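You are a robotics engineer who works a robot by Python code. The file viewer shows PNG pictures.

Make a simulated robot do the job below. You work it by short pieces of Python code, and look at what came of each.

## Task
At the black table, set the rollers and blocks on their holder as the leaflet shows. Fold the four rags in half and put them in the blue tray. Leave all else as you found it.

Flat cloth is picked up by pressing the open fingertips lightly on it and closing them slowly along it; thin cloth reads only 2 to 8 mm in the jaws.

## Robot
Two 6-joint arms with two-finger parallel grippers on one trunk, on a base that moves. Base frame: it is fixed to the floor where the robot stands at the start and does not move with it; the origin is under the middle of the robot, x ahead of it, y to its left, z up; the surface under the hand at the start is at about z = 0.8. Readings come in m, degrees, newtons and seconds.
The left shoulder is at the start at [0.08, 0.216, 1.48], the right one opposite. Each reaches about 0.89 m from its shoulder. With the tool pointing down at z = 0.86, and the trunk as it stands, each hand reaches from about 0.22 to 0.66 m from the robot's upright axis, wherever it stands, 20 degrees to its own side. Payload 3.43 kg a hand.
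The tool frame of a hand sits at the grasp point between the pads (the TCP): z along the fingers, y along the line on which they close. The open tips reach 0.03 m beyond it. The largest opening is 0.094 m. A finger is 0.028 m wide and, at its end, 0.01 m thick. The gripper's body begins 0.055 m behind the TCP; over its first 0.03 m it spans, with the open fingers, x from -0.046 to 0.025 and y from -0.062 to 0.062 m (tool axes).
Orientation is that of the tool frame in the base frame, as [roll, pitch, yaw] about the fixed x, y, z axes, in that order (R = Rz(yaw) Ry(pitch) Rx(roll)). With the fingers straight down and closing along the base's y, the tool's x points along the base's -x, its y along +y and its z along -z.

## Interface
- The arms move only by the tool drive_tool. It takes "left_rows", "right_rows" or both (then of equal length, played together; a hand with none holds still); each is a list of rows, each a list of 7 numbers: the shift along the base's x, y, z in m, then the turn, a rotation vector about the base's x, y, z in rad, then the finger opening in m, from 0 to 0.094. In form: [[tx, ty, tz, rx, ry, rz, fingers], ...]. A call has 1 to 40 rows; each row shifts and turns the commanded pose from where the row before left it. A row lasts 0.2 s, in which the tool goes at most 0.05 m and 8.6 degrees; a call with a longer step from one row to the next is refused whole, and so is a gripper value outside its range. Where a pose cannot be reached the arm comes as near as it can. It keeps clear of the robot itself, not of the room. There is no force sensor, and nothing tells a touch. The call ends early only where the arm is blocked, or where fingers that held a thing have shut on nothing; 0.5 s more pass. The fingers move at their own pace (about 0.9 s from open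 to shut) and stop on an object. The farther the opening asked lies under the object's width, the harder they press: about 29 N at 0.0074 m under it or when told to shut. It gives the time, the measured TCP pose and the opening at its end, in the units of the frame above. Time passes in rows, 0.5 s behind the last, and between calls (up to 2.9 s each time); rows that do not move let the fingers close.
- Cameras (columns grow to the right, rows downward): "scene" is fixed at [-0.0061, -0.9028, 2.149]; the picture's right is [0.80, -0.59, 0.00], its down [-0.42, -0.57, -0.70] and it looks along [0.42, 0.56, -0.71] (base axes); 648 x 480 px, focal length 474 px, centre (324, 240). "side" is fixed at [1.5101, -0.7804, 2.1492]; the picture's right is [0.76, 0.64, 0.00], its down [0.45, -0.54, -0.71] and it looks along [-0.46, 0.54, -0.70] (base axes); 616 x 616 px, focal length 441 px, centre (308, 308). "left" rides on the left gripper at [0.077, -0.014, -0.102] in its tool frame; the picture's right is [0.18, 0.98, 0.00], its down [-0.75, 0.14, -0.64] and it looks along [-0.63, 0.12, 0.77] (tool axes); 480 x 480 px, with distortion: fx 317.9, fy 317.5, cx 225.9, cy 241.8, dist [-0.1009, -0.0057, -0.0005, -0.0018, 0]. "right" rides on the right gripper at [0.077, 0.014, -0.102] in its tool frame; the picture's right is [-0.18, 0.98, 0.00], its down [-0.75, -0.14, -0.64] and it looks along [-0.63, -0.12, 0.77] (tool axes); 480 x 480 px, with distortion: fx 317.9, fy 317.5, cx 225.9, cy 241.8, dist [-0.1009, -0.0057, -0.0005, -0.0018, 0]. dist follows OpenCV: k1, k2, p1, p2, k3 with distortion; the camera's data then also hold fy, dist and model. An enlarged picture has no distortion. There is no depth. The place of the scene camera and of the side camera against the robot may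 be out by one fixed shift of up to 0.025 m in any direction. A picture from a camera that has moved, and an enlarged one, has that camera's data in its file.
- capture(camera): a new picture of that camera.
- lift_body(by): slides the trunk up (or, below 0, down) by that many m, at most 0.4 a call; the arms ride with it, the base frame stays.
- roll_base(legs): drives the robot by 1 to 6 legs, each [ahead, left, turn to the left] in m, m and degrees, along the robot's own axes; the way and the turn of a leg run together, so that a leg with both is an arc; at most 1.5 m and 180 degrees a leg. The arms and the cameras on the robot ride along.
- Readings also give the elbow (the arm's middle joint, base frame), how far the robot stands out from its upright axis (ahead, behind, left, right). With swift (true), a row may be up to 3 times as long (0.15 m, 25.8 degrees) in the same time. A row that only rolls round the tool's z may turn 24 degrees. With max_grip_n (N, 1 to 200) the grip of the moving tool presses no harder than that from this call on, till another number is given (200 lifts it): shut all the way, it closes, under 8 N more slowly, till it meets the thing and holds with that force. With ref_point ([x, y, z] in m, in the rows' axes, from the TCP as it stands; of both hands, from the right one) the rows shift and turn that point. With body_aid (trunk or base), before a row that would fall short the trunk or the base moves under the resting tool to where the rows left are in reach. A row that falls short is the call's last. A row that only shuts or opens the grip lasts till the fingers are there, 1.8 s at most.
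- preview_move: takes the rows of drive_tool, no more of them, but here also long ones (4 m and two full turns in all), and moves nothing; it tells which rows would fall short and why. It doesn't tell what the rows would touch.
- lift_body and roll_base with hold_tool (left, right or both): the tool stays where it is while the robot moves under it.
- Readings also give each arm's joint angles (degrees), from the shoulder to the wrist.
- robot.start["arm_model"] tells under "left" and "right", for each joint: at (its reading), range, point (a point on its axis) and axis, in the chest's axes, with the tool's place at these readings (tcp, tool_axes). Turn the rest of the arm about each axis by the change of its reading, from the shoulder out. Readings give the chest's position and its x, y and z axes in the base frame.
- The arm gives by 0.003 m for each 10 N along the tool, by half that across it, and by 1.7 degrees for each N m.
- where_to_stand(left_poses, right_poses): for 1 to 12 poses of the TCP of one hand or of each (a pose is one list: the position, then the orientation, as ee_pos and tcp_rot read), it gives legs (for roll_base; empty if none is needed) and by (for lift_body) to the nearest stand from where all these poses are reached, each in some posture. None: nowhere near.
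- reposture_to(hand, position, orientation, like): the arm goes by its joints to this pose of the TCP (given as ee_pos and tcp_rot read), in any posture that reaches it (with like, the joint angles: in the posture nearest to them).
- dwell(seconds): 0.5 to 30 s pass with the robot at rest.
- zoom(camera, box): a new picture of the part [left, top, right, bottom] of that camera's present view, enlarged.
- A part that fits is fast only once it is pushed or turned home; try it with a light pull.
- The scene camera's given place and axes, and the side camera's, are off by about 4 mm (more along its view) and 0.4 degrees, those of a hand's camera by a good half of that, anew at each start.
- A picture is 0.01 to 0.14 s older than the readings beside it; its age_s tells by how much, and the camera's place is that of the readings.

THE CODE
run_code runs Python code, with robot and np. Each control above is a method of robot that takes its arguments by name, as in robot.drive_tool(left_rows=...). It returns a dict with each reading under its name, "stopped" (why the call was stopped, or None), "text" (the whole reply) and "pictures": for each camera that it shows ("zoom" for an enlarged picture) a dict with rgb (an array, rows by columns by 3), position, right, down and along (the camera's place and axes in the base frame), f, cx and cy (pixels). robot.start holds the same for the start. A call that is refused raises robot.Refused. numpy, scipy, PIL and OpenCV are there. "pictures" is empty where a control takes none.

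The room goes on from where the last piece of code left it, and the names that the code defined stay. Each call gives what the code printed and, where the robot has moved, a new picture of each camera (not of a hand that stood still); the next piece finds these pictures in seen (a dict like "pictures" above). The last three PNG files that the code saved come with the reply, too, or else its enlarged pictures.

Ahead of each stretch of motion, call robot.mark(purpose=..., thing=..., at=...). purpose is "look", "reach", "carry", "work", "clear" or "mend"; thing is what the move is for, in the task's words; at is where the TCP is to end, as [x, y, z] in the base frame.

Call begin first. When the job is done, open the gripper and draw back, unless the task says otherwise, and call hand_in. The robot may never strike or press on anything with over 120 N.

Request:
begin()

```text
The code runs in /workdir/runs/start0.
clock: 0.0
left_ee_pos: [0.4423, 0.1279, 0.9645]
left_tcp_rot: [-179.9, 0.0, -179.9]
left_width: 0.094
left_joint angles: [-13.6, 3.1, 0.0, 102.5, 0.1, -105.5, 13.6]
left_elbow: [0.135, 0.202, 1.12]
right_ee_pos: [0.5255, -0.2653, 1.0318]
right_tcp_rot: [-180.0, 0.0, 180.0]
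right_width: 0.094
right_joint angles: [6.4, 17.1, 0.0, 96.4, 0.0, -113.5, -6.3]
right_elbow: [0.221, -0.231, 1.144]
trunk travel left (down, up): [-0.811, 0.029]
robot x, y, heading: [-0.0011, -0.0002, 0.2]
stands out: [0.57, 0.33, 0.3, 0.33]
chest position: [0.0003, 0.0, 1.4797]
chest axes: [[1.0, 0.0, -0.0002], [0.0, 1.0, 0.0], [0.0002, 0.0, 1.0]]
at 0 s; pictures: scene, right, left, side
```

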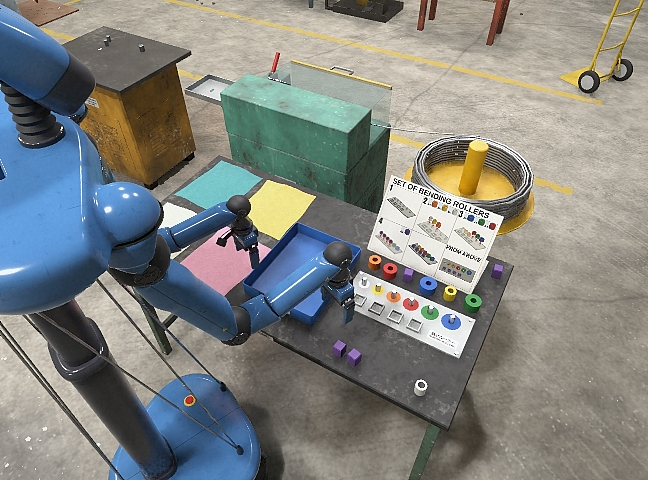

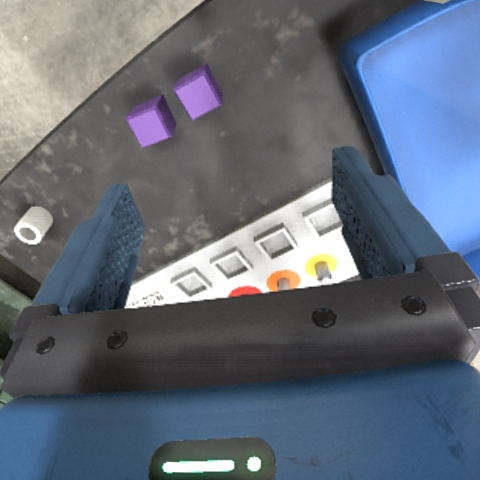

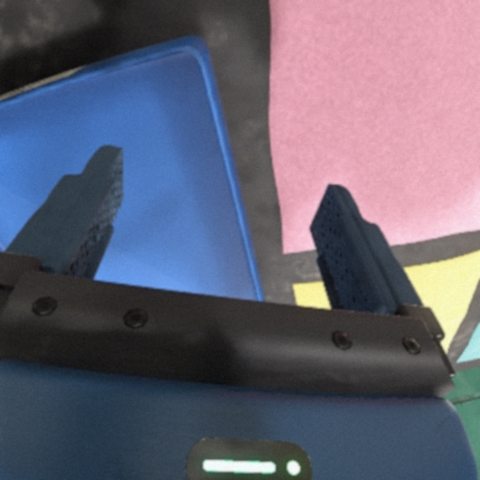

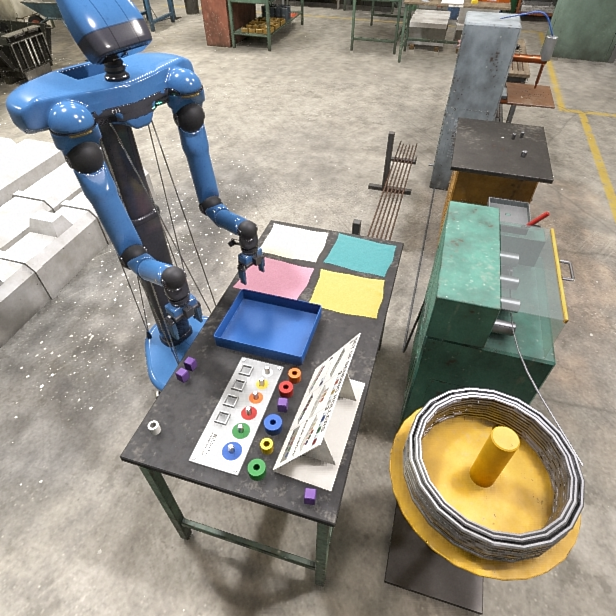

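```python
from PIL import Image
import cv2
print(robot.start.keys())
for k,v in robot.start['pictures'].items():
    print(k,{a:b for a,b in v.items() if a!='rgb'})
print(robot.start['arm_model'])
def Z(cam,box,name=None):
    r=robot.zoom(camera=cam,box=box)
    p=r['pictures']['zoom']
    if name: Image.fromarray(p['rgb']).save(name)
    return p
z1=Z('scene',[365,170,510,315],'a.png')
print({a:b for a,b in z1.items() if a!='rgb'}, z1['rgb'].shape)
z2=Z('scene',[340,240,510,410],'b.png')
z3=Z('side',[170,340,340,510],'c.png')
```

```text
dict_keys(['stopped', 'text', 'clock', 'left_ee_pos', 'left_tcp_rot', 'left_width', 'left_joint angles', 'left_elbow', 'right_ee_pos', 'right_tcp_rot', 'right_width', 'right_joint angles', 'right_elbow', 'trunk travel left (down, up)', 'robot x, y, heading', 'stands out', 'chest position', 'chest axes', 'pictures', 'arm_model'])
scene {'position': array([-0.0061, -0.9028,  2.149 ]), 'right': array([ 0.804 , -0.5946,  0.    ]), 'down': array([-0.4238, -0.5731, -0.7014]), 'along': array([ 0.4171,  0.5639, -0.7128]), 'f': 473.8, 'cx': 324.0, 'cy': 240.0, 'age_s': 0.077}
right {'position': array([ 0.4485, -0.2518,  1.1334]), 'right': array([1.846e-01, 9.828e-01, 5.000e-04]), 'down': array([ 0.7522, -0.1415,  0.6436]), 'along': array([ 0.6325, -0.1185, -0.7654]), 'f': 317.9, 'cx': 225.9, 'cy': 241.8, 'fy': 317.5, 'dist': array([-0.1009, -0.0057, -0.0005, -0.0018,  0.    ]), 'model': 'radial', 'age_s': 0.089}
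left {'position': array([0.3654, 0.1127, 1.0666]), 'right': array([-0.1848,  0.9827, -0.0015]), 'down': array([0.7519, 0.1423, 0.6437]), 'along': array([ 0.6328,  0.1179, -0.7653]), 'f': 317.9, 'cx': 225.9, 'cy': 241.8, 'fy': 317.5, 'dist': array([-0.1009, -0.0057, -0.0005, -0.0018,  0.    ]), 'model': 'radial', 'age_s': 0.082}
side {'position': array([ 1.5101, -0.7804,  2.1492]), 'right': array([0.7649, 0.6442, 0.    ]), 'down': array([ 0.453 , -0.5379, -0.711 ]), 'along': array([-0.458 ,  0.5438, -0.7032]), 'f': 441.1, 'cx': 308.0, 'cy': 308.0, 'age_s': 0.089}
{'left': {'at': [-13.58, 3.09, 0.0, 102.51, 0.06, -105.54, 13.65], 'range': [[-107.0, 107.0], [-66.0, 124.0], [0.0, 0.0], [2.0, 147.0], [-164.0, 164.0], [-115.0, 115.0], [-172.0, 172.0]], 'point': [[0.0797, 0.2157, 0.1021], [0.0797, 0.2157, 0.0002], [0.0854, 0.2143, -0.1083], [0.1347, 0.2024, -0.3597], [0.2395, 0.1771, -0.368], [0.4416, 0.1283, -0.3098], [0.4417, 0.1282, -0.3798]], 'axis': [[-0.0002, 0.0, 1.0], [-0.2348, -0.9721, 0.0], [0.0, 0.0, 0.0], [-0.2348, -0.9721, 0.0], [-0.9362, 0.2261, -0.2692], [-0.2351, -0.972, 0.001], [-0.0011, 0.0013, 1.0]], 'slides': [False, False, False, False, False, False, False], 'tcp': [0.4419, 0.128, -0.5148], 'tool_axes': [[-1.0, -0.0009, -0.0011], [-0.0009, 1.0, -0.0013], [0.0011, -0.0013, -1.0]]}, 'right': {'at': [6.37, 17.1, 0.0, 96.41, 0.0, -113.46, -6.34], 'range': [[-107.0, 107.0], [-66.0, 124.0], [0.0, 0.0], [2.0, 147.0], [-164.0, 164.0], [-115.0, 115.0], [-172.0, 172.0]], 'point': [[0.0797, -0.2156, 0.1021], [0.0797, -0.2156, 0.0002], [0.1115, -0.2191, -0.1037], [0.2208, -0.2313, -0.3353], [0.3281, -0.2433, -0.3287], [0.5249, -0.2653, -0.2425], [0.5249, -0.2653, -0.3125]], 'axis': [[0.0002, 0.0, -1.0], [-0.1109, -0.9938, 0.0], [0.0, 0.0, 0.0], [-0.1109, -0.9938, 0.0],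 [0.9113, -0.1017, 0.399], [-0.1109, -0.9938, 0.0], [0.001, -0.0001, -1.0]], 'slides': [False, False, False, False, False, False, False], 'tcp': [0.5251, -0.2653, -0.4475], 'tool_axes': [[-1.0, 0.0004, -0.001], [0.0004, 1.0, -0.0001], [0.001, -0.0001, -1.0]]}}
{'position': array([-0.0061, -0.9028,  2.149 ]), 'right': array([ 0.804 , -0.5946,  0.    ]), 'down': array([-0.4238, -0.5731, -0.7014]), 'along': array([ 0.4171,  0.5639, -0.7128]), 'f': 1568.5, 'cx': -51.7, 'cy': 231.7, 'age_s': 0.077} (480, 648, 3)
at 0 s; pictures: a.png, b.png, c.png
```

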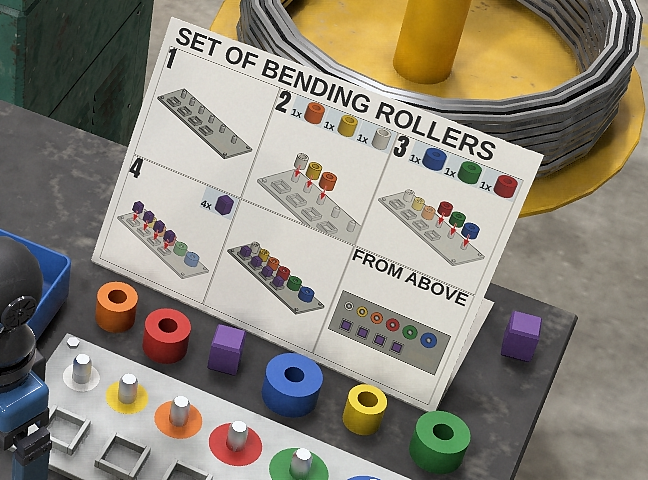

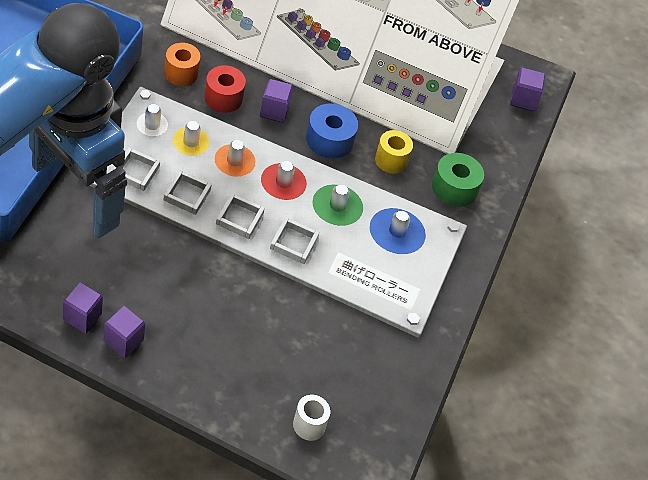

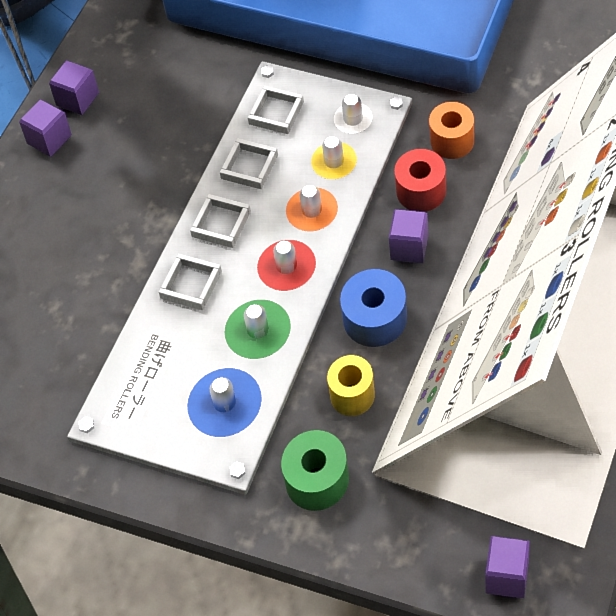

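```python
z4=Z('scene',[410,180,510,255],'a.png')
z5=Z('scene',[365,205,445,270],'b.png')
z6=Z('scene',[400,235,490,300],'c.png')
```

```text
at 0 s; pictures: a.png, b.png, c.png
```

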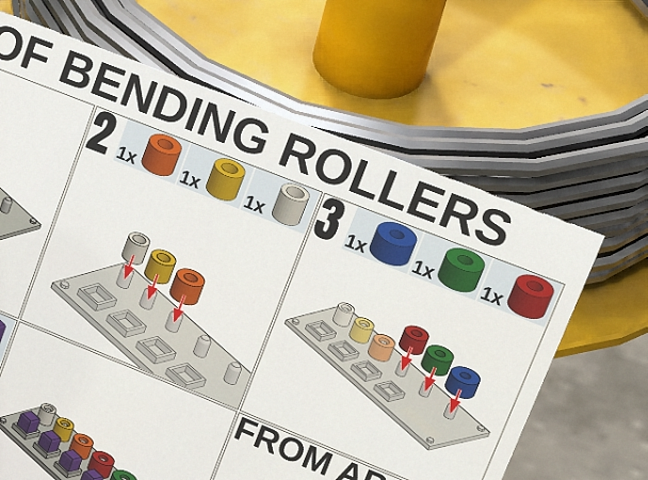

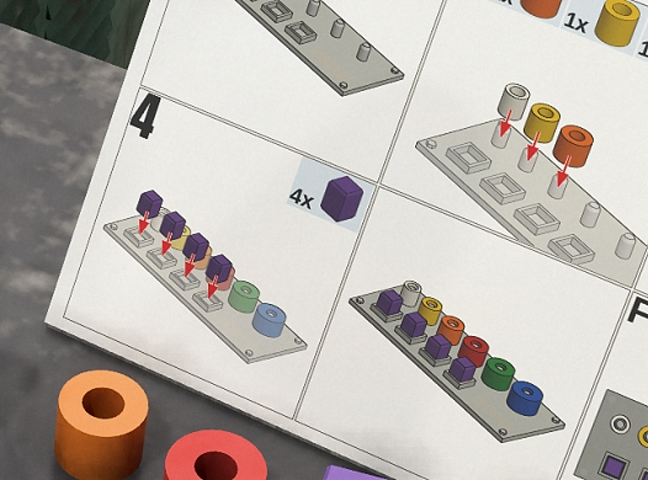

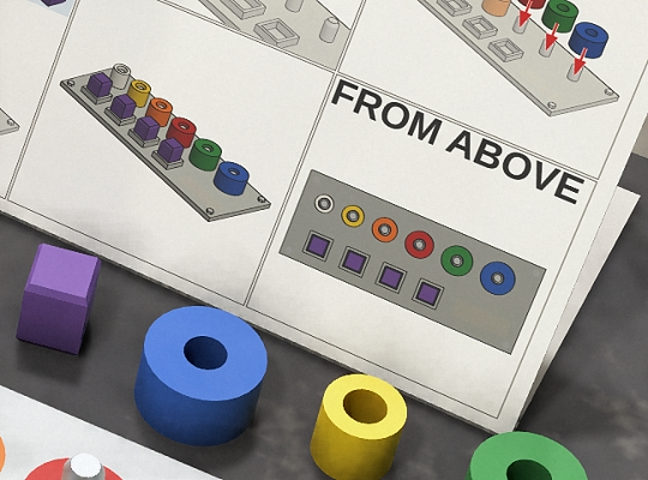

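```python
z7=Z('side',[200,200,420,400],'a.png')
z8=Z('scene',[140,140,380,340],'b.png')
z9=Z('side',[100,200,440,540],'c.png')
```

```text
at 0 s; pictures: a.png, b.png, c.png
```

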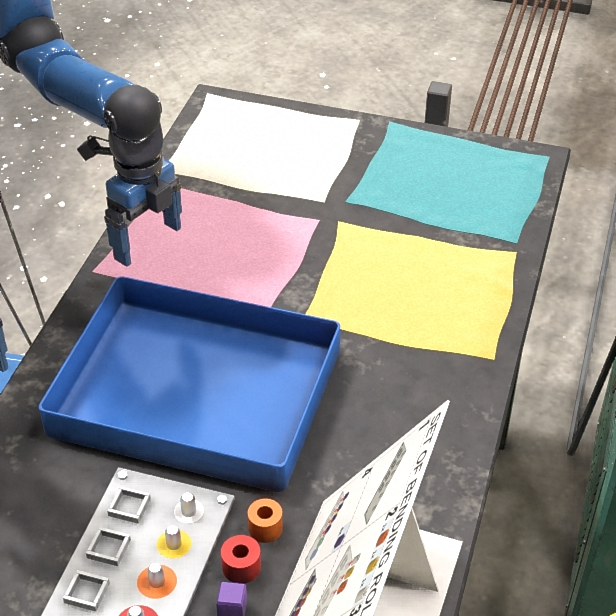

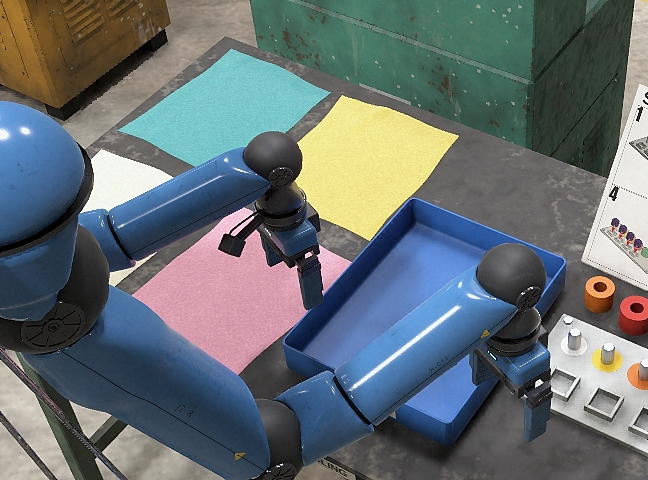

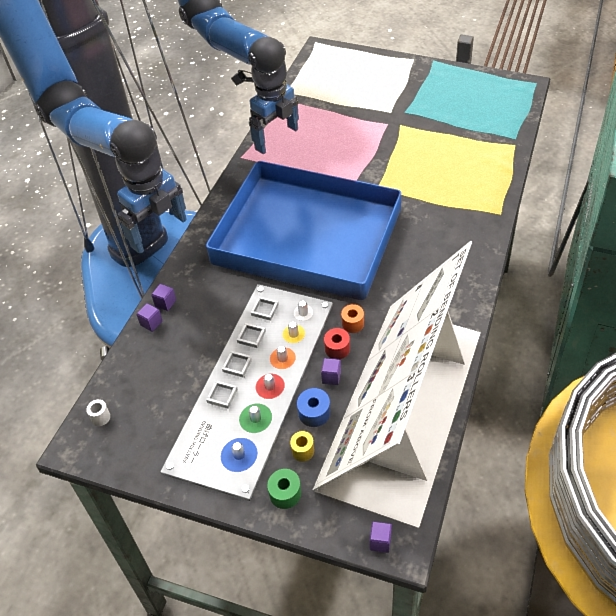

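```python
from scipy.spatial.transform import Rotation as Rot
from scipy.optimize import least_squares
def ray(p,u,v):
    fx=p['f']; fy=p.get('fy',fx) or fx
    if p.get('dist') is not None:
        K=np.array([[fx,0,p['cx']],[0,fy,p['cy']],[0,0,1.]])
        x,y=cv2.undistortPoints(np.array([[[u,v]]],float),K,np.array(p['dist'],float))[0,0]
    else:
        x=(u-p['cx'])/fx; y=(v-p['cy'])/fy
    d=x*np.array(p['right'])+y*np.array(p['down'])+np.array(p['along'])
    return np.array(p['position'],float), d/np.linalg.norm(d)
def proj(p,P):
    P=np.asarray(P,float); q=P-np.array(p['position'])
    z=q@np.array(p['along']); x=q@np.array(p['right'])/z; y=q@np.array(p['down'])/z
    fx=p['f']; fy=p.get('fy',fx) or fx
    if p.get('dist') is not None:
        k1,k2,p1,p2,k3=p['dist']; r2=x*x+y*y; s=1+k1*r2+k2*r2*r2+k3*r2**3
        x,y=x*s+2*p1*x*y+p2*(r2+2*x*x), y*s+p1*(r2+2*y*y)+2*p2*x*y
    return np.stack([fx*x+p['cx'],fy*y+p['cy']],-1)
def onz(p,u,v,z):
    o,d=ray(p,u,v); return o+d*(z-o[2])/d[2]
def tri(*obs):
    A=np.zeros((3,3)); b=np.zeros(3); rs=[]
    for p,u,v in obs:
        o,d=ray(p,u,v); M=np.eye(3)-np.outer(d,d); A+=M; b+=M@o; rs.append((o,M))
    X=np.linalg.solve(A,b)
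    return X,[float(np.linalg.norm(M@(X-o))) for o,M in rs]
np.set_printoptions(precision=4,suppress=True,linewidth=160)
S0=robot.start['pictures']
sA=Z('scene',[345,250,453,330],'a.png')
sB=Z('scene',[395,280,503,360],'b.png')
sC=Z('scene',[325,325,433,405],'c.png')
```

```text
at 0 s; pictures: a.png, b.png, c.png
```

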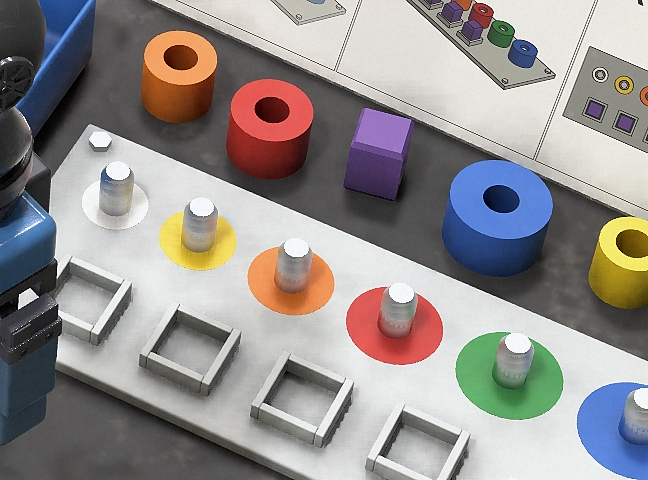

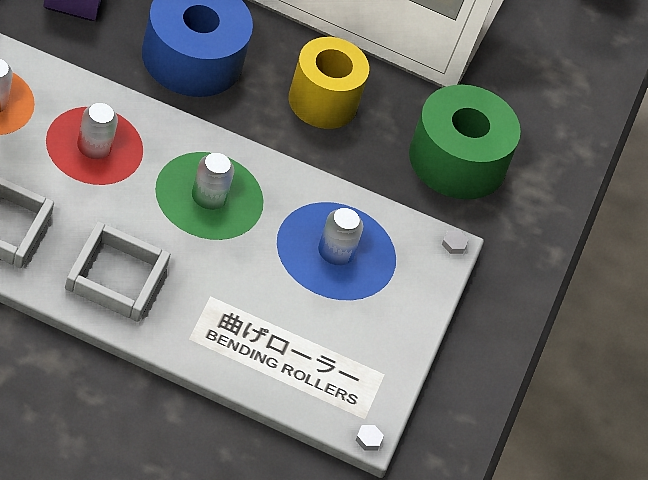

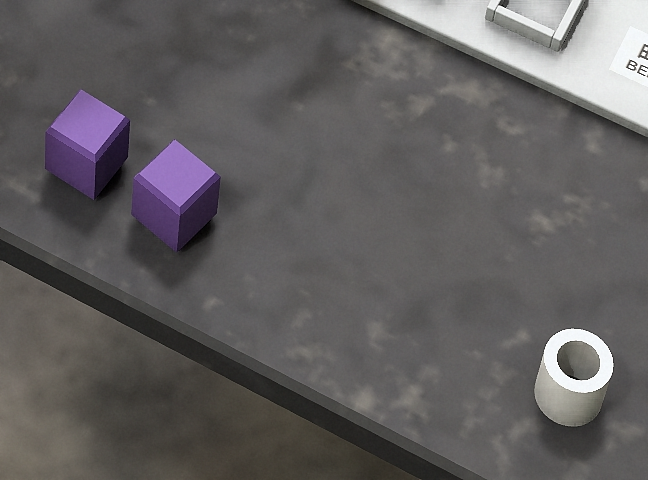

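```python
dA=Z('side',[210,350,313,453],'a.png')
dB=Z('side',[185,405,288,508],'b.png')
dC=Z('side',[115,345,218,448],'c.png')
```

```text
at 0 s; pictures: a.png, b.png, c.png
```

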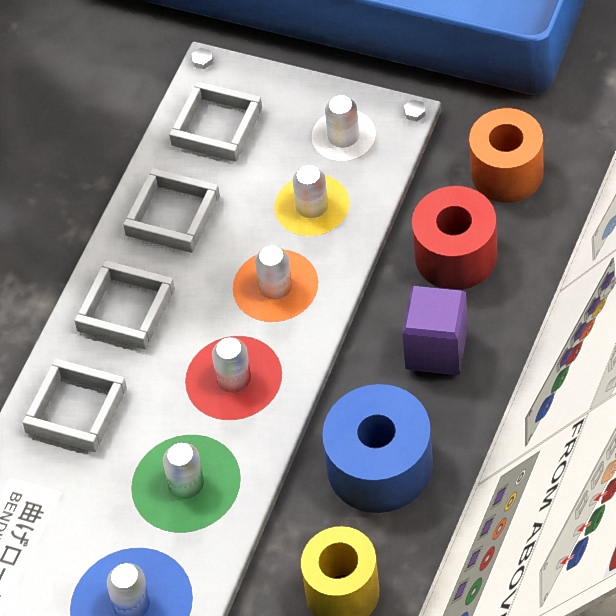

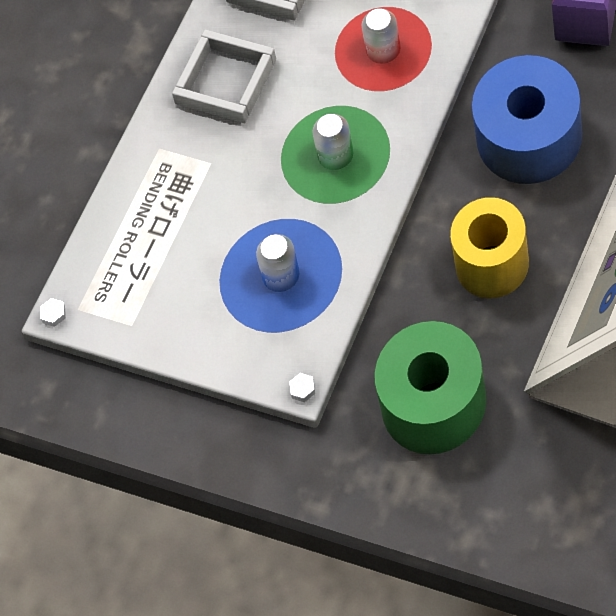

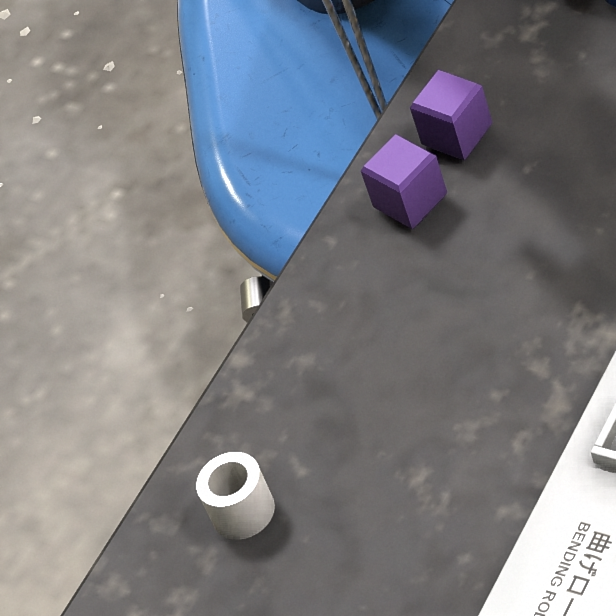

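```python
obs={
'peg_w':[(sA,117,171),(dA,341,104)],
'peg_y':[(sA,202,207),(dA,309,175)],
'peg_o':[(sA,296.5,248),(dA,271.5,256)],
'peg_r':[(sA,400.5,293),(dA,229.5,348.5)],
'peg_g':[(sA,517.5,343.5),(dA,180.5,454.5)],
'peg_b':[(sB,345.5,218),(dB,275,246.5)],
'or':[(sA,180.5,58),(dA,506,138)],
'red':[(sA,272,109.5),(dA,454,220)],
'blue':[(sA,501,198.5),(dA,376.5,431)],
'yel':[(sB,334,63),(dB,488.5,231.5)],
'grn':[(sB,471,122.5),(dB,428,371.5)],
'wht':[(sC,578.5,360),(dC,228,479.5)],
'b1':[(sC,88,122),(dC,447,92)],
'b2':[(sC,177,173),(dC,397,159)],
'b3':[(sA,382,131),(dA,437,309)],
'bolt1':[(sA,100,140),(dA,415,108)],
'bolt2':[(sB,455,241),(dB,301.5,385)],
'bolt3':[(sB,370,436),(dB,52,310)],
'disc_b':[(sB,336.5,250),(dB,281,275)],
'disc_g':[(sB,209.5,195),(dB,335.5,154)],
}
T={}
for k,o in obs.items():
    X,r=tri(*o); T[k]=X; print(k,X,np.round(r,4))
rA=Z('right',[110,50,250,190],'a.png')
rB=Z('right',[160,180,360,380],'b.png')
rC=Z('right',[0,170,110,280],'c.png')
```

```text
peg_w [ 0.7529 -0.1164  0.8554] [0.0021 0.0021]
peg_y [ 0.7752 -0.1671  0.8555] [0.002 0.002]
peg_o [ 0.7989 -0.2226  0.8555] [0.002 0.002]
peg_r [ 0.8247 -0.2819  0.8551] [0.0018 0.0018]
peg_g [ 0.8525 -0.3466  0.8553] [0.0019 0.0019]
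peg_b [ 0.8823 -0.415   0.8555] [0.0017 0.0017]
or [ 0.845  -0.0678  0.851 ] [0.0019 0.0019]
red [ 0.8615 -0.1331  0.8517] [0.0018 0.0018]
blue [ 0.923  -0.265   0.8516] [0.0017 0.0017]
yel [ 0.9611 -0.3345  0.8515] [0.0016 0.0016]
grn [ 0.9915 -0.4107  0.8517] [0.0016 0.0016]
wht [ 0.6279 -0.528   0.8503] [0.0019 0.0019]
b1 [ 0.5132 -0.2804  0.8589] [0.0031 0.0031]
b2 [ 0.5311 -0.3327  0.8597] [0.0024 0.0024]
b3 [ 0.8985 -0.1885  0.8582] [0.0021 0.0021]
bolt1 [ 0.7754 -0.0757  0.8298] [0.0022 0.0022]
bolt2 [ 0.9376 -0.4522  0.8295] [0.0019 0.0019]
bolt3 [ 0.8062 -0.509   0.8296] [0.002 0.002]
disc_b [ 0.8825 -0.4158  0.8257] [0.0017 0.0017]
disc_g [ 0.8526 -0.3469  0.8257] [0.0018 0.0018]
at 0 s; pictures: a.png, b.png, c.png
```

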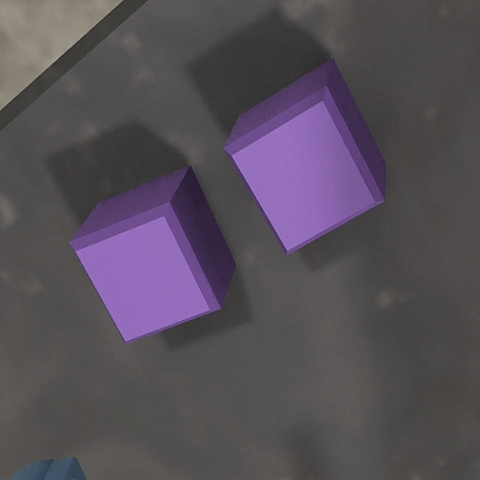

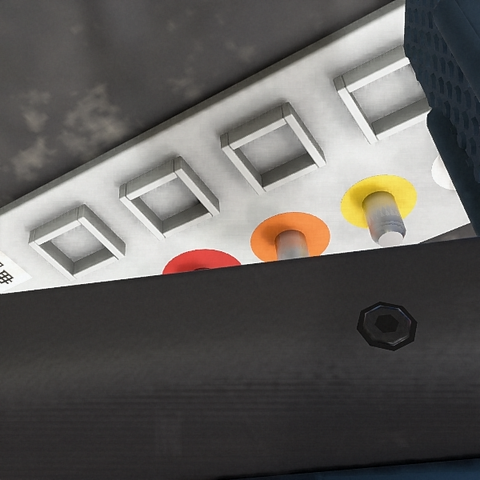

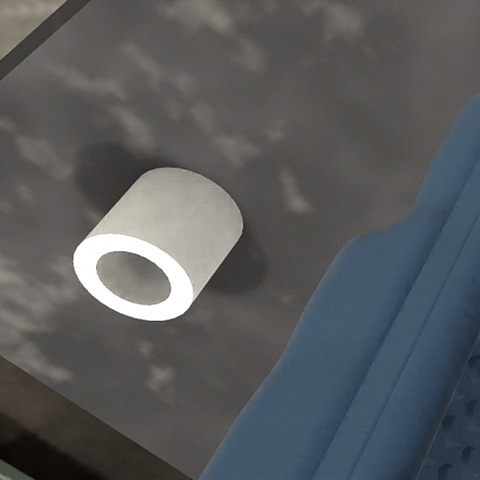

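```python
def draw(p,pts,name,r=3,col=(255,0,0),lines=None,scale=1):
    im=np.ascontiguousarray(p['rgb'].copy())
    if scale!=1: im=cv2.resize(im,None,fx=scale,fy=scale,interpolation=cv2.INTER_CUBIC)
    def px(P):
        u=proj(p,P); return (int(round(((u[0]+.5)*scale-.5)*16)),int(round(((u[1]+.5)*scale-.5)*16)))
    for P in pts:
        cv2.circle(im,px(P),r*16,col,1,cv2.LINE_AA,4)
    for L in (lines or []):
        for a,b in zip(L[:-1],L[1:]): cv2.line(im,px(a),px(b),col,1,cv2.LINE_AA,4)
    Image.fromarray(im).save(name)
def Rrpy(r): return Rot.from_euler('xyz',r,degrees=True).as_matrix()
def tipboxes(pos,rpy,w):
    R=Rrpy(rpy); L=[]
    for s in (-1,1):
        c=[np.array(pos)+R@np.array([x,s*y,0.03]) for x,y in [(-.014,w/2),(.014,w/2),(.014,w/2+.01),(-.014,w/2+.01),(-.014,w/2)]]
        L.append(c)
    return L
st=robot.start
g1=Z('side',[150,270,230,350]); g2=Z('side',[215,220,295,300]); g3=Z('scene',[300,265,400,340])
LR=tipboxes(st['right_ee_pos'],st['right_tcp_rot'],0.094); LL=tipboxes(st['left_ee_pos'],st['left_tcp_rot'],0.094)
draw(g1,[], 'a.png',lines=LR); draw(g2,[],'b.png',lines=LL); draw(g3,[],'c.png',lines=LR)
for k,o in {'wht':(rC,133.5,277),'b1':(rA,304,178),'b2':(rA,144,280),'peg_y':(rB,390,239)}.items():
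    print(k, tri(obs[k][0],obs[k][1],o), onz(*o,T[k][2])-T[k], onz(*o,T[k][2]-0.015)-T[k])
```

```text
wht (array([ 0.6279, -0.5272,  0.8487]), [0.002373036292794224, 0.0019355686098653149, 0.0011575795335969695]) [-0.0012  0.004   0.    ] [ 0.0082 -0.0105 -0.015 ]
b1 (array([ 0.5147, -0.2839,  0.8632]), [0.0035425326456034823, 0.004962003530651809, 0.003982192859587985]) [ 0.0044 -0.0077  0.    ] [ 0.0082 -0.0097 -0.015 ]
b2 (array([ 0.5322, -0.3344,  0.8626]), [0.0028740168257320856, 0.0031451922468755315, 0.0021855994127872084]) [ 0.0037 -0.0044  0.    ] [ 0.0084 -0.009  -0.015 ]
peg_y (array([ 0.7743, -0.1712,  0.8546]), [0.001983176806564062, 0.006192080685633413, 0.008137388940355893]) [-0.0069 -0.0125  0.    ] [ 0.0104 -0.0086 -0.015 ]
at 0 s; pictures: a.png, b.png, c.png
```

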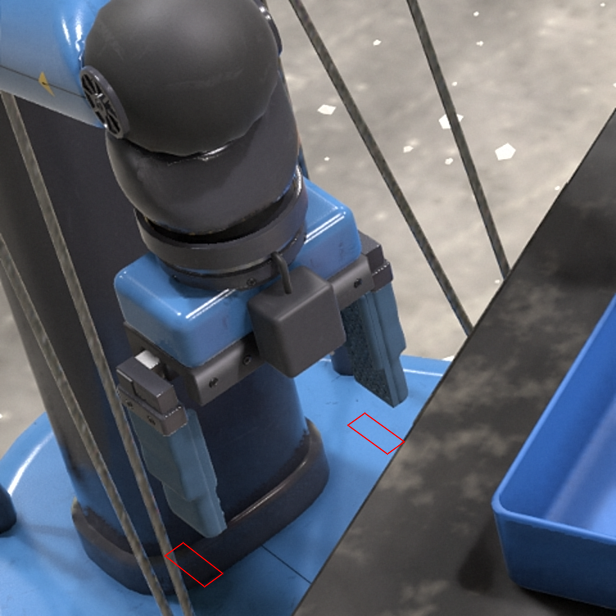

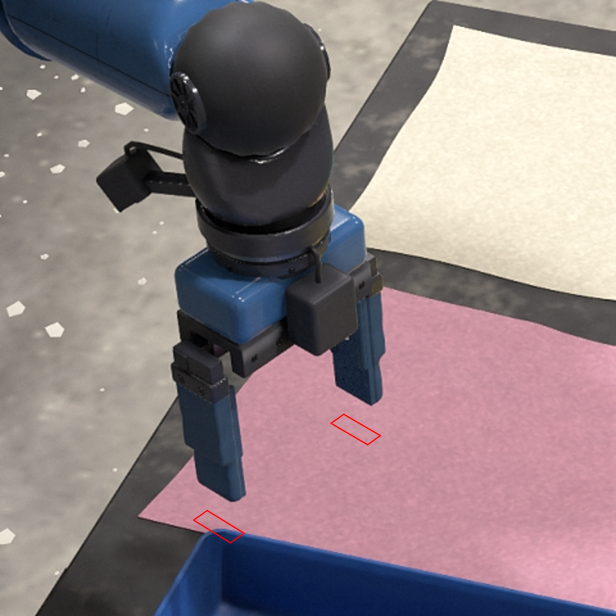

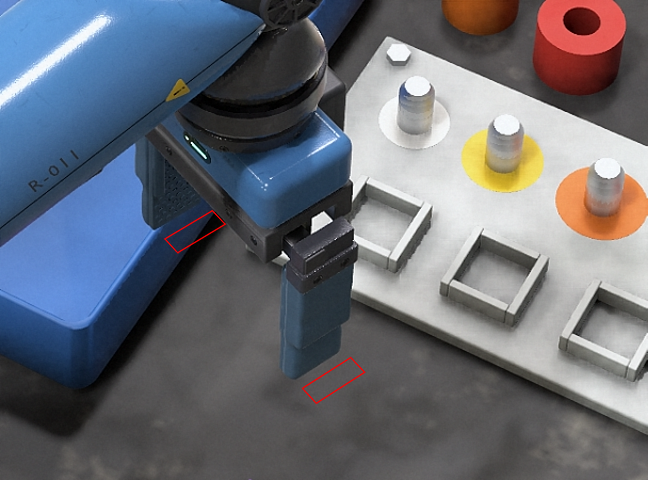

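```python
h1=Z('scene',[0,240,324,480],'a.png')
h2=Z('side',[100,380,370,615],'b.png')
h3=Z('side',[90,90,290,420],'c.png')
```

```text
at 0 s; pictures: a.png, b.png, c.png
```

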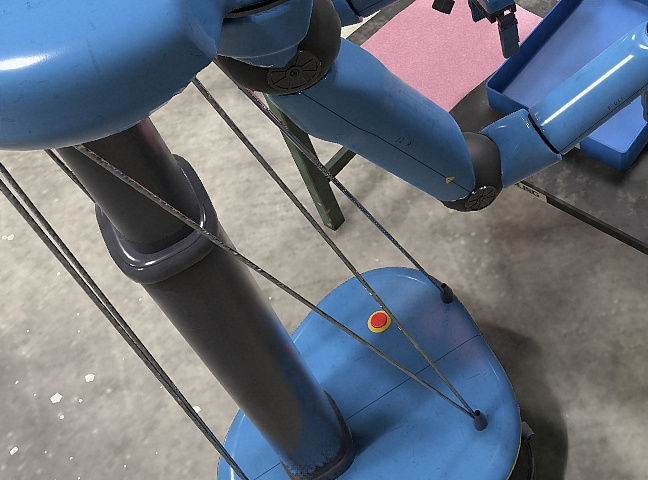

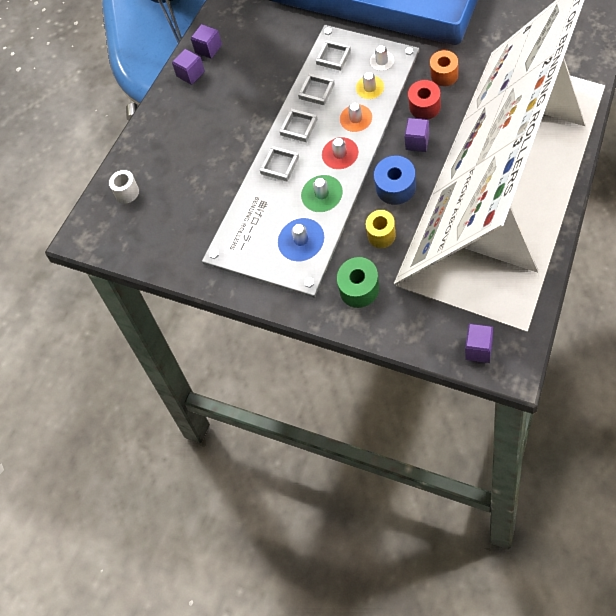

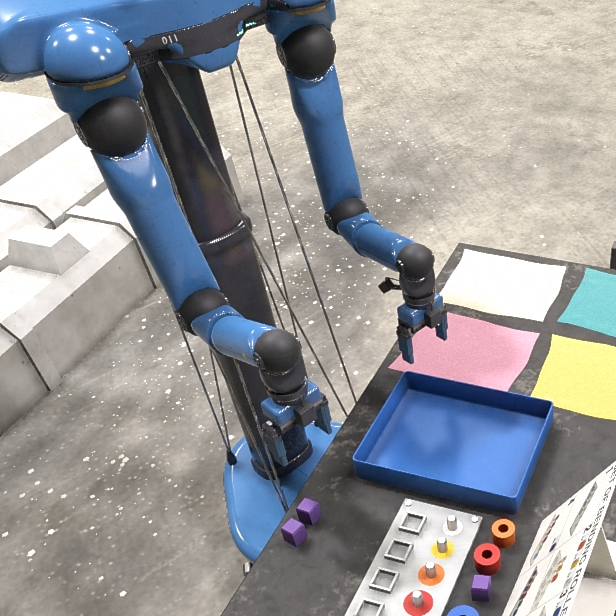

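```python
sD=Z('scene',[440,230,548,310],'a.png')
dD=Z('side',[260,440,363,543],'b.png')
lA=Z('left',[0,0,480,480],'c.png')
```

```text
at 0 s; pictures: a.png, b.png, c.png
```

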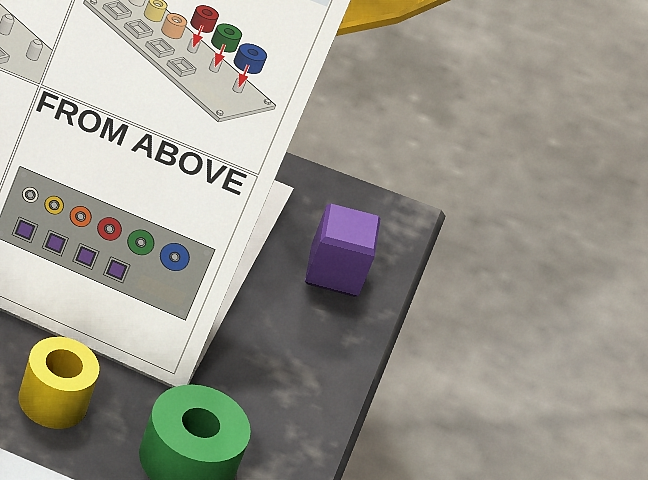

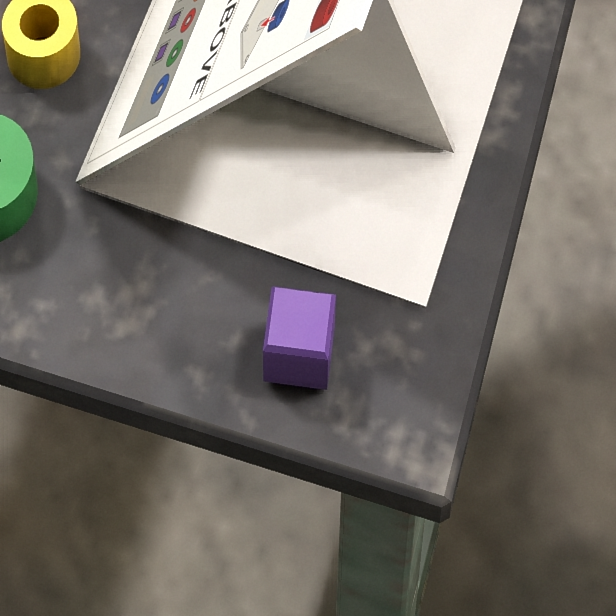

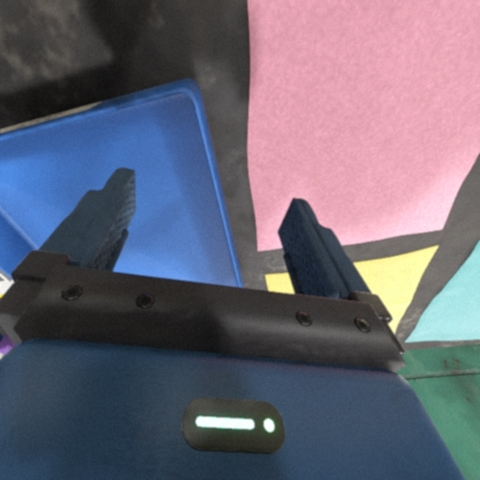

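```python
dE=Z('side',[225,215,345,335],'a.png')
dF=Z('side',[295,220,415,340],'b.png')
dG=Z('side',[205,270,335,400],'c.png')
```

```text
at 0 s; pictures: a.png, b.png, c.png
```

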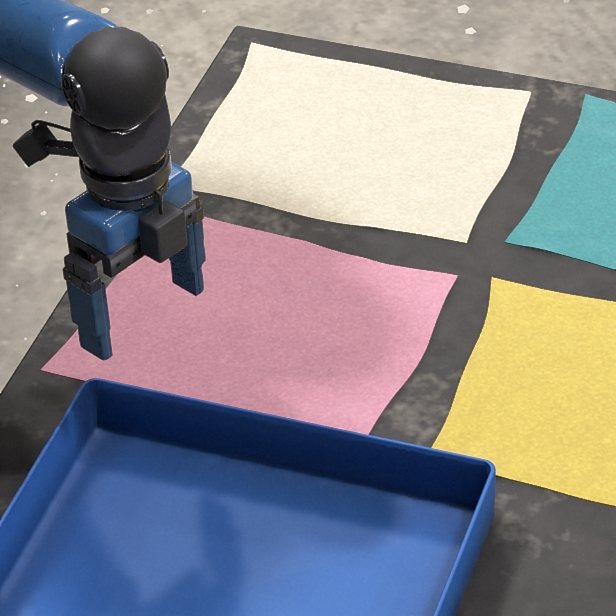

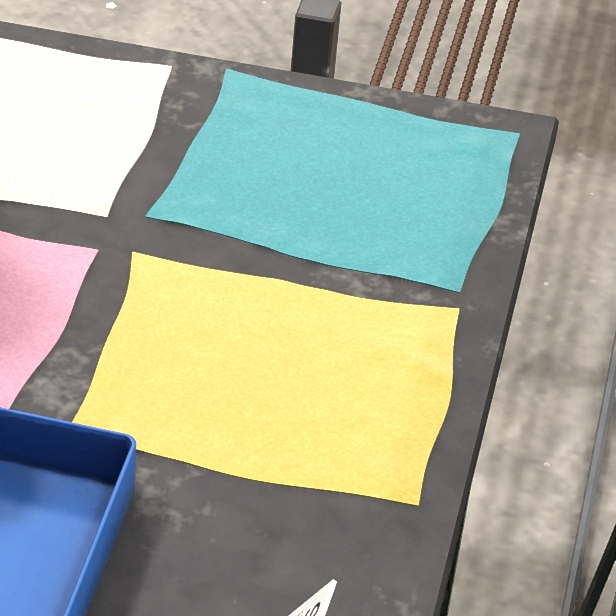

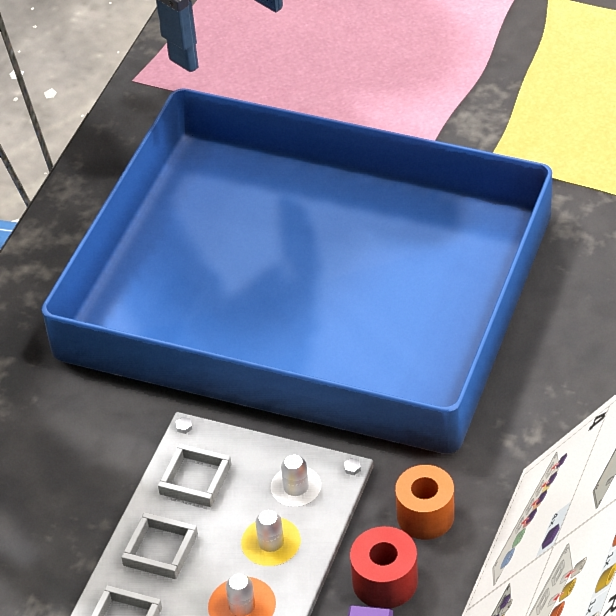

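```python
sE=Z('scene',[160,145,322,265],'a.png')
sF=Z('scene',[205,212,367,332],'b.png')
lB=Z('left',[240,180,480,420],'c.png')
```

```text
at 0 s; pictures: a.png, b.png, c.png
```

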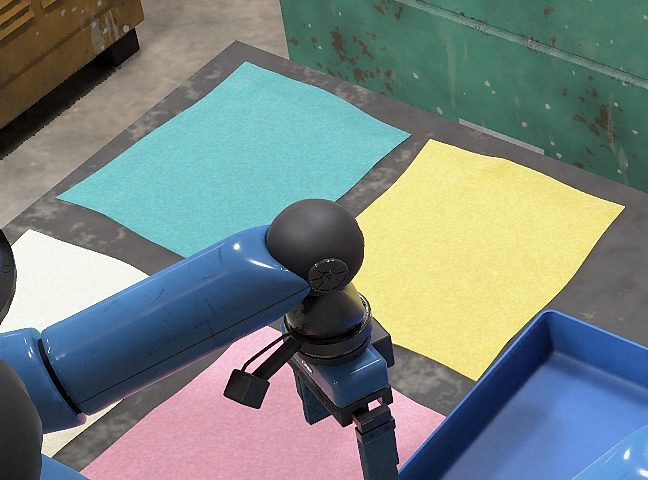

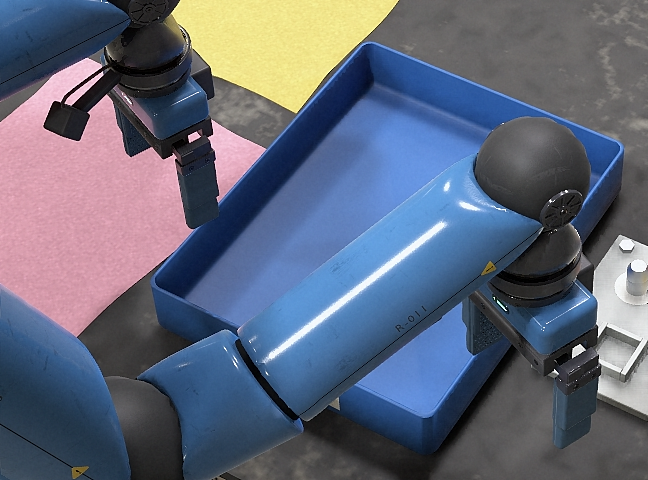

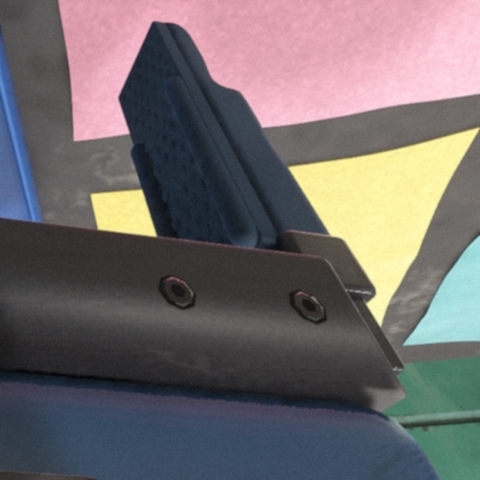

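```python
def tag(p,cam): p['cam']=cam; return p
for p in (sA,sB,sC,sD,sE,sF,g3,z1,z2,z4,z5,z6,z8,h1,S0['scene']): tag(p,'scene')
for p in (dA,dB,dC,dD,dE,dF,dG,g1,g2,z3,z7,z9,h2,h3,S0['side']): tag(p,'side')
for p in (rA,rB,rC,S0['right']): tag(p,'right')
for p in (lA,lB,S0['left']): tag(p,'left')
CAL=np.zeros(27)
IDX={'scene':3,'side':9,'right':15,'left':21}
def cor(p,c=None):
    c=CAL if c is None else c
    i=IDX[p['cam']]; q={k:v for k,v in p.items()}
    A=np.stack([p['right'],p['down'],p['along']],1).astype(float)
    U,_,Vt=np.linalg.svd(A); A=U@Vt
    q['position']=np.array(p['position'])+A@c[i:i+3]+(c[:3] if i<15 else 0)
    A2=A@Rot.from_rotvec(c[i+3:i+6]).as_matrix()
    q['right'],q['down'],q['along']=A2.T
    return q
def Z(cam,box,name=None):
    r=robot.zoom(camera=cam,box=[int(round(b)) for b in box])
    p=r['pictures']['zoom']; p['cam']=cam
    if name: Image.fromarray(p['rgb']).save(name)
    return p
OBS={k:list(v) for k,v in obs.items() if k not in('b1','b2','b3')}
OBS['wht'].append((rC,133.5,277)); OBS['peg_y'].append((rB,390,239))
OBS['disc_y']=[(sA,197.5,240),(dA,312,204.5),(rB,379,200)]
OBS['disc_o']=[(sA,291,280),(dA,275.5,285.5),(rB,290,238)]
OBS['b1']=[(sC,88,122),(dC,447,92),(rA,304.5,178.5)]
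OBS['b2']=[(sC,177,173),(dC,397,159),(rA,144.5,280)]
OBS['b3']=[(sA,382,129.5),(dA,437,309)]
OBS['b4']=[(sD,350,224.5),(dD,300,319.5)]
OBS['teal_fl']=[(sE,246,61.5),(dF,520,133)]
OBS['teal_fr']=[(sE,411.5,134.5),(dF,460.5,291.5)]
OBS['teal_nl']=[(sE,55.5,198),(dF,226,68.5)]
OBS['yel_fl']=[(sE,430,139),(dF,459.5,308.5)]
OBS['yel_fr']=[(sE,625,206.5),(dF,419.5,505)]
OBS['yel_nl']=[(dF,132,252),(lB,479,128)]
OBS['yel_nr']=[(sE,475,381),(lB,90.5,193.5)]
OBS['wh_fl']=[(sE,29,229),(dE,531,92)]
OBS['tab_fl']=[(sE,236,41),(dF,556,118)]
OBS['tab_fr']=[(sD,442,211),(dD,447,498)]
OBS['leaf_bl']=[(sB,456,83),(dB,526,389)]
OBS['leaf_tr']=[(z1,542.5,154.5),(z3,544,379)]
OBS['leaf_tl']=[(z1,172.5,17),(z7,448,401)]
OBS['tray_fl']=[(sF,367,43),(dG,547,168)]
OBS['tray_nr']=[(sF,431,418),(dG,47,313)]
OBS['tray_nl']=[(sF,153,282),(dG,179,92),(lA,192,81)]
OBS['tray_fr']=[(sF,622,147),(dG,457,410)]
SIG={k:(3 if k.startswith(('tray','leaf','tab')) else 0.8) for k in OBS}
def tool(pos,rpy,v): return np.array(pos)+Rrpy(rpy)@np.array(v)
FIX=[(g3,308,372,tool(st['right_ee_pos'],st['right_tcp_rot'],[0,-.056,.03]),6),
     (g1,208,527,tool(st['right_ee_pos'],st['right_tcp_rot'],[0,-.056,.03]),8),
     (g2,216,491,tool(st['left_ee_pos'],st['left_tcp_rot'],[0,-.056,.03]),8)]
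def bundle(verbose=True):
    global CAL,PT
    keys=list(OBS); X0=np.array([tri(*[(cor(p),u,v) for p,u,v in OBS[k]])[0] for k in keys])
    pri=np.array([.02]*3+([.0025,.0025,.005]+[.0045]*3)*2+([.0015,.0015,.0025]+[.003]*3)*2)
    def res(x):
        c=x[:27]; X=x[27:].reshape(-1,3); r=[c/pri]; cache={}
        def cc(p):
            if id(p) not in cache: cache[id(p)]=cor(p,c)
            return cache[id(p)]
        for k,P in zip(keys,X):
            for p,u,v in OBS[k]: r.append((proj(cc(p),P)-[u,v])/SIG.get(k,.8))
        for p,u,v,P,s in FIX: r.append((proj(cc(p),P)-[u,v])/s)
        return np.concatenate(r)
    s=least_squares(res,np.r_[CAL,X0.ravel()],x_scale=0.001,loss='soft_l1',f_scale=2)
    CAL=s.x[:27]; PT=dict(zip(keys,s.x[27:].reshape(-1,3)))
    if verbose:
        print(CAL[:3],CAL[3:].reshape(4,6),sep='\n')
        for k in keys: print(k,PT[k],[np.round(proj(cor(p),PT[k])-[u,v],1).tolist() for p,u,v in OBS[k]])
        for p,u,v,P,s_ in FIX: print(proj(cor(p),P)-[u,v])
bundle()
```

```text
[ 0.0091 -0.0097 -0.0048]
[[ 0.     -0.0003 -0.0008 -0.0028 -0.0017  0.002 ]
 [-0.0001  0.0004  0.0008 -0.0034 -0.0014 -0.0018]
 [-0.0014 -0.0005 -0.0011 -0.0008 -0.0005 -0.0016]
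 [ 0.0002  0.0017  0.0014 -0.0018  0.0007  0.    ]]
peg_w [ 0.7602 -0.1262  0.842 ] [[-0.0, -0.1], [-0.0, 0.1]]
peg_y [ 0.7826 -0.1772  0.8424] [[0.4, -0.2], [-0.2, -0.0], [0.2, -0.3]]
peg_o [ 0.8065 -0.2327  0.842 ] [[-0.0, -0.1], [-0.0, 0.1]]
peg_r [ 0.8324 -0.2921  0.8415] [[0.1, 0.1], [0.1, -0.1]]
peg_g [ 0.8603 -0.3571  0.8417] [[-0.1, -0.1], [-0.1, 0.1]]
peg_b [ 0.8904 -0.4257  0.8417] [[0.0, 0.0], [0.0, -0.0]]
or [ 0.8525 -0.0774  0.8375] [[0.0, 0.0], [0.0, -0.0]]
red [ 0.8691 -0.1428  0.8381] [[-0.0, -0.0], [-0.0, 0.0]]
blue [ 0.931  -0.2751  0.8378] [[0.0, 0.0], [0.0, -0.0]]
yel [ 0.9693 -0.3448  0.8376] [[-0.0, -0.1], [-0.0, 0.1]]
grn [ 0.9999 -0.4212  0.8377] [[-0.1, -0.2], [-0.1, 0.1]]
wht [ 0.635  -0.5394  0.8369] [[0.3, 0.8], [-0.1, -0.7], [0.3, 0.2]]
bolt1 [ 0.7827 -0.0854  0.8161] [[-0.1, -0.2], [-0.1, 0.2]]
bolt2 [ 0.9459 -0.4629  0.8155] [[-0.3, -0.4], [-0.3, 0.4]]
bolt3 [ 0.8141 -0.5202  0.8157] [[-0.1, -0.1], [-0.1, 0.1]]
disc_b [ 0.8906 -0.4265  0.8117] [[0.1, 0.1], [0.1, -0.1]]
disc_g [ 0.8604 -0.3573  0.8117] [[0.0, 0.0], [0.0, -0.0]]
disc_y [ 0.782  -0.1769  0.8112] [[-0.5, 0.0], [0.3, -0.0], [-0.5, 0.3]]
disc_o [ 0.8063 -0.2326  0.8113] [[-0.2, 0.4], [0.2, -0.1], [-0.1, 0.4]]
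b1 [ 0.52   -0.2913  0.8459] [[0.1, -0.7], [-0.8, 0.7], [0.2, -0.2]]
b2 [ 0.5381 -0.343   0.846 ] [[0.1, -0.2], [1.0, -0.0], [-0.4, -0.2]]
b3 [ 0.9066 -0.1983  0.8453] [[-0.0, -0.0], [-0.0, 0.0]]
b4 [ 1.1801 -0.3788  0.8464] [[0.6, 0.7], [0.4, -0.6]]
teal_fl [0.7043 0.8581 0.8052] [[-0.1, -0.2], [-0.1, 0.2]]
teal_fr [0.7897 0.6227 0.8044] [[-0.1, -0.1], [-0.1, 0.1]]
teal_nl [0.4191 0.7599 0.8041] [[0.0, 0.1], [0.0, -0.1]]
yel_fl [0.8019 0.6025 0.8047] [[0.0, 0.1], [0.0, -0.0]]
yel_fr [0.9108 0.3769 0.8036] [[-0.0, -0.1], [-0.0, 0.1]]
yel_nl [0.5298 0.4727 0.8061] [[-0.0, 0.1], [0.0, 0.0]]
yel_nr [0.6341 0.2465 0.8079] [[0.0, 0.1], [0.0, 0.1]]
wh_fl [0.3746 0.7278 0.8043] [[0.2, 0.5], [0.2, -0.5]]
tab_fl [0.716  0.9066 0.8016] [[-0.0, -0.0], [-0.0, 0.0]]
tab_fr [ 1.2778 -0.3851  0.8002] [[-1.2, -1.4], [-0.8, 1.1]]
leaf_bl [ 1.0353 -0.387   0.8113] [[0.4, 0.5], [0.3, -0.5]]
leaf_tr [ 1.1749 -0.333   1.0659] [[0.2, 0.2], [0.1, -0.2]]
leaf_tl [1.0262 0.0565 1.0667] [[0.0, 0.0], [0.0, -0.0]]
tray_fl [0.7174 0.2381 0.8618] [[0.2, 0.4], [0.2, -0.4]]
tray_nr [ 0.5106 -0.1574  0.8587] [[-1.1, -1.5], [-0.9, 1.6]]
tray_nl [0.3954 0.1018 0.8576] [[-2.9, 3.1], [-0.7, -1.1], [-0.4, 3.8]]
tray_fr [ 0.8319 -0.0154  0.8575] [[-0.4, -0.5], [-0.3, 0.5]]
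[ 7.7412 -5.3717]
[-14.7845  -1.7326]
[2.1506 2.2899]
at 0 s; pictures: none, as the robot has not moved
```

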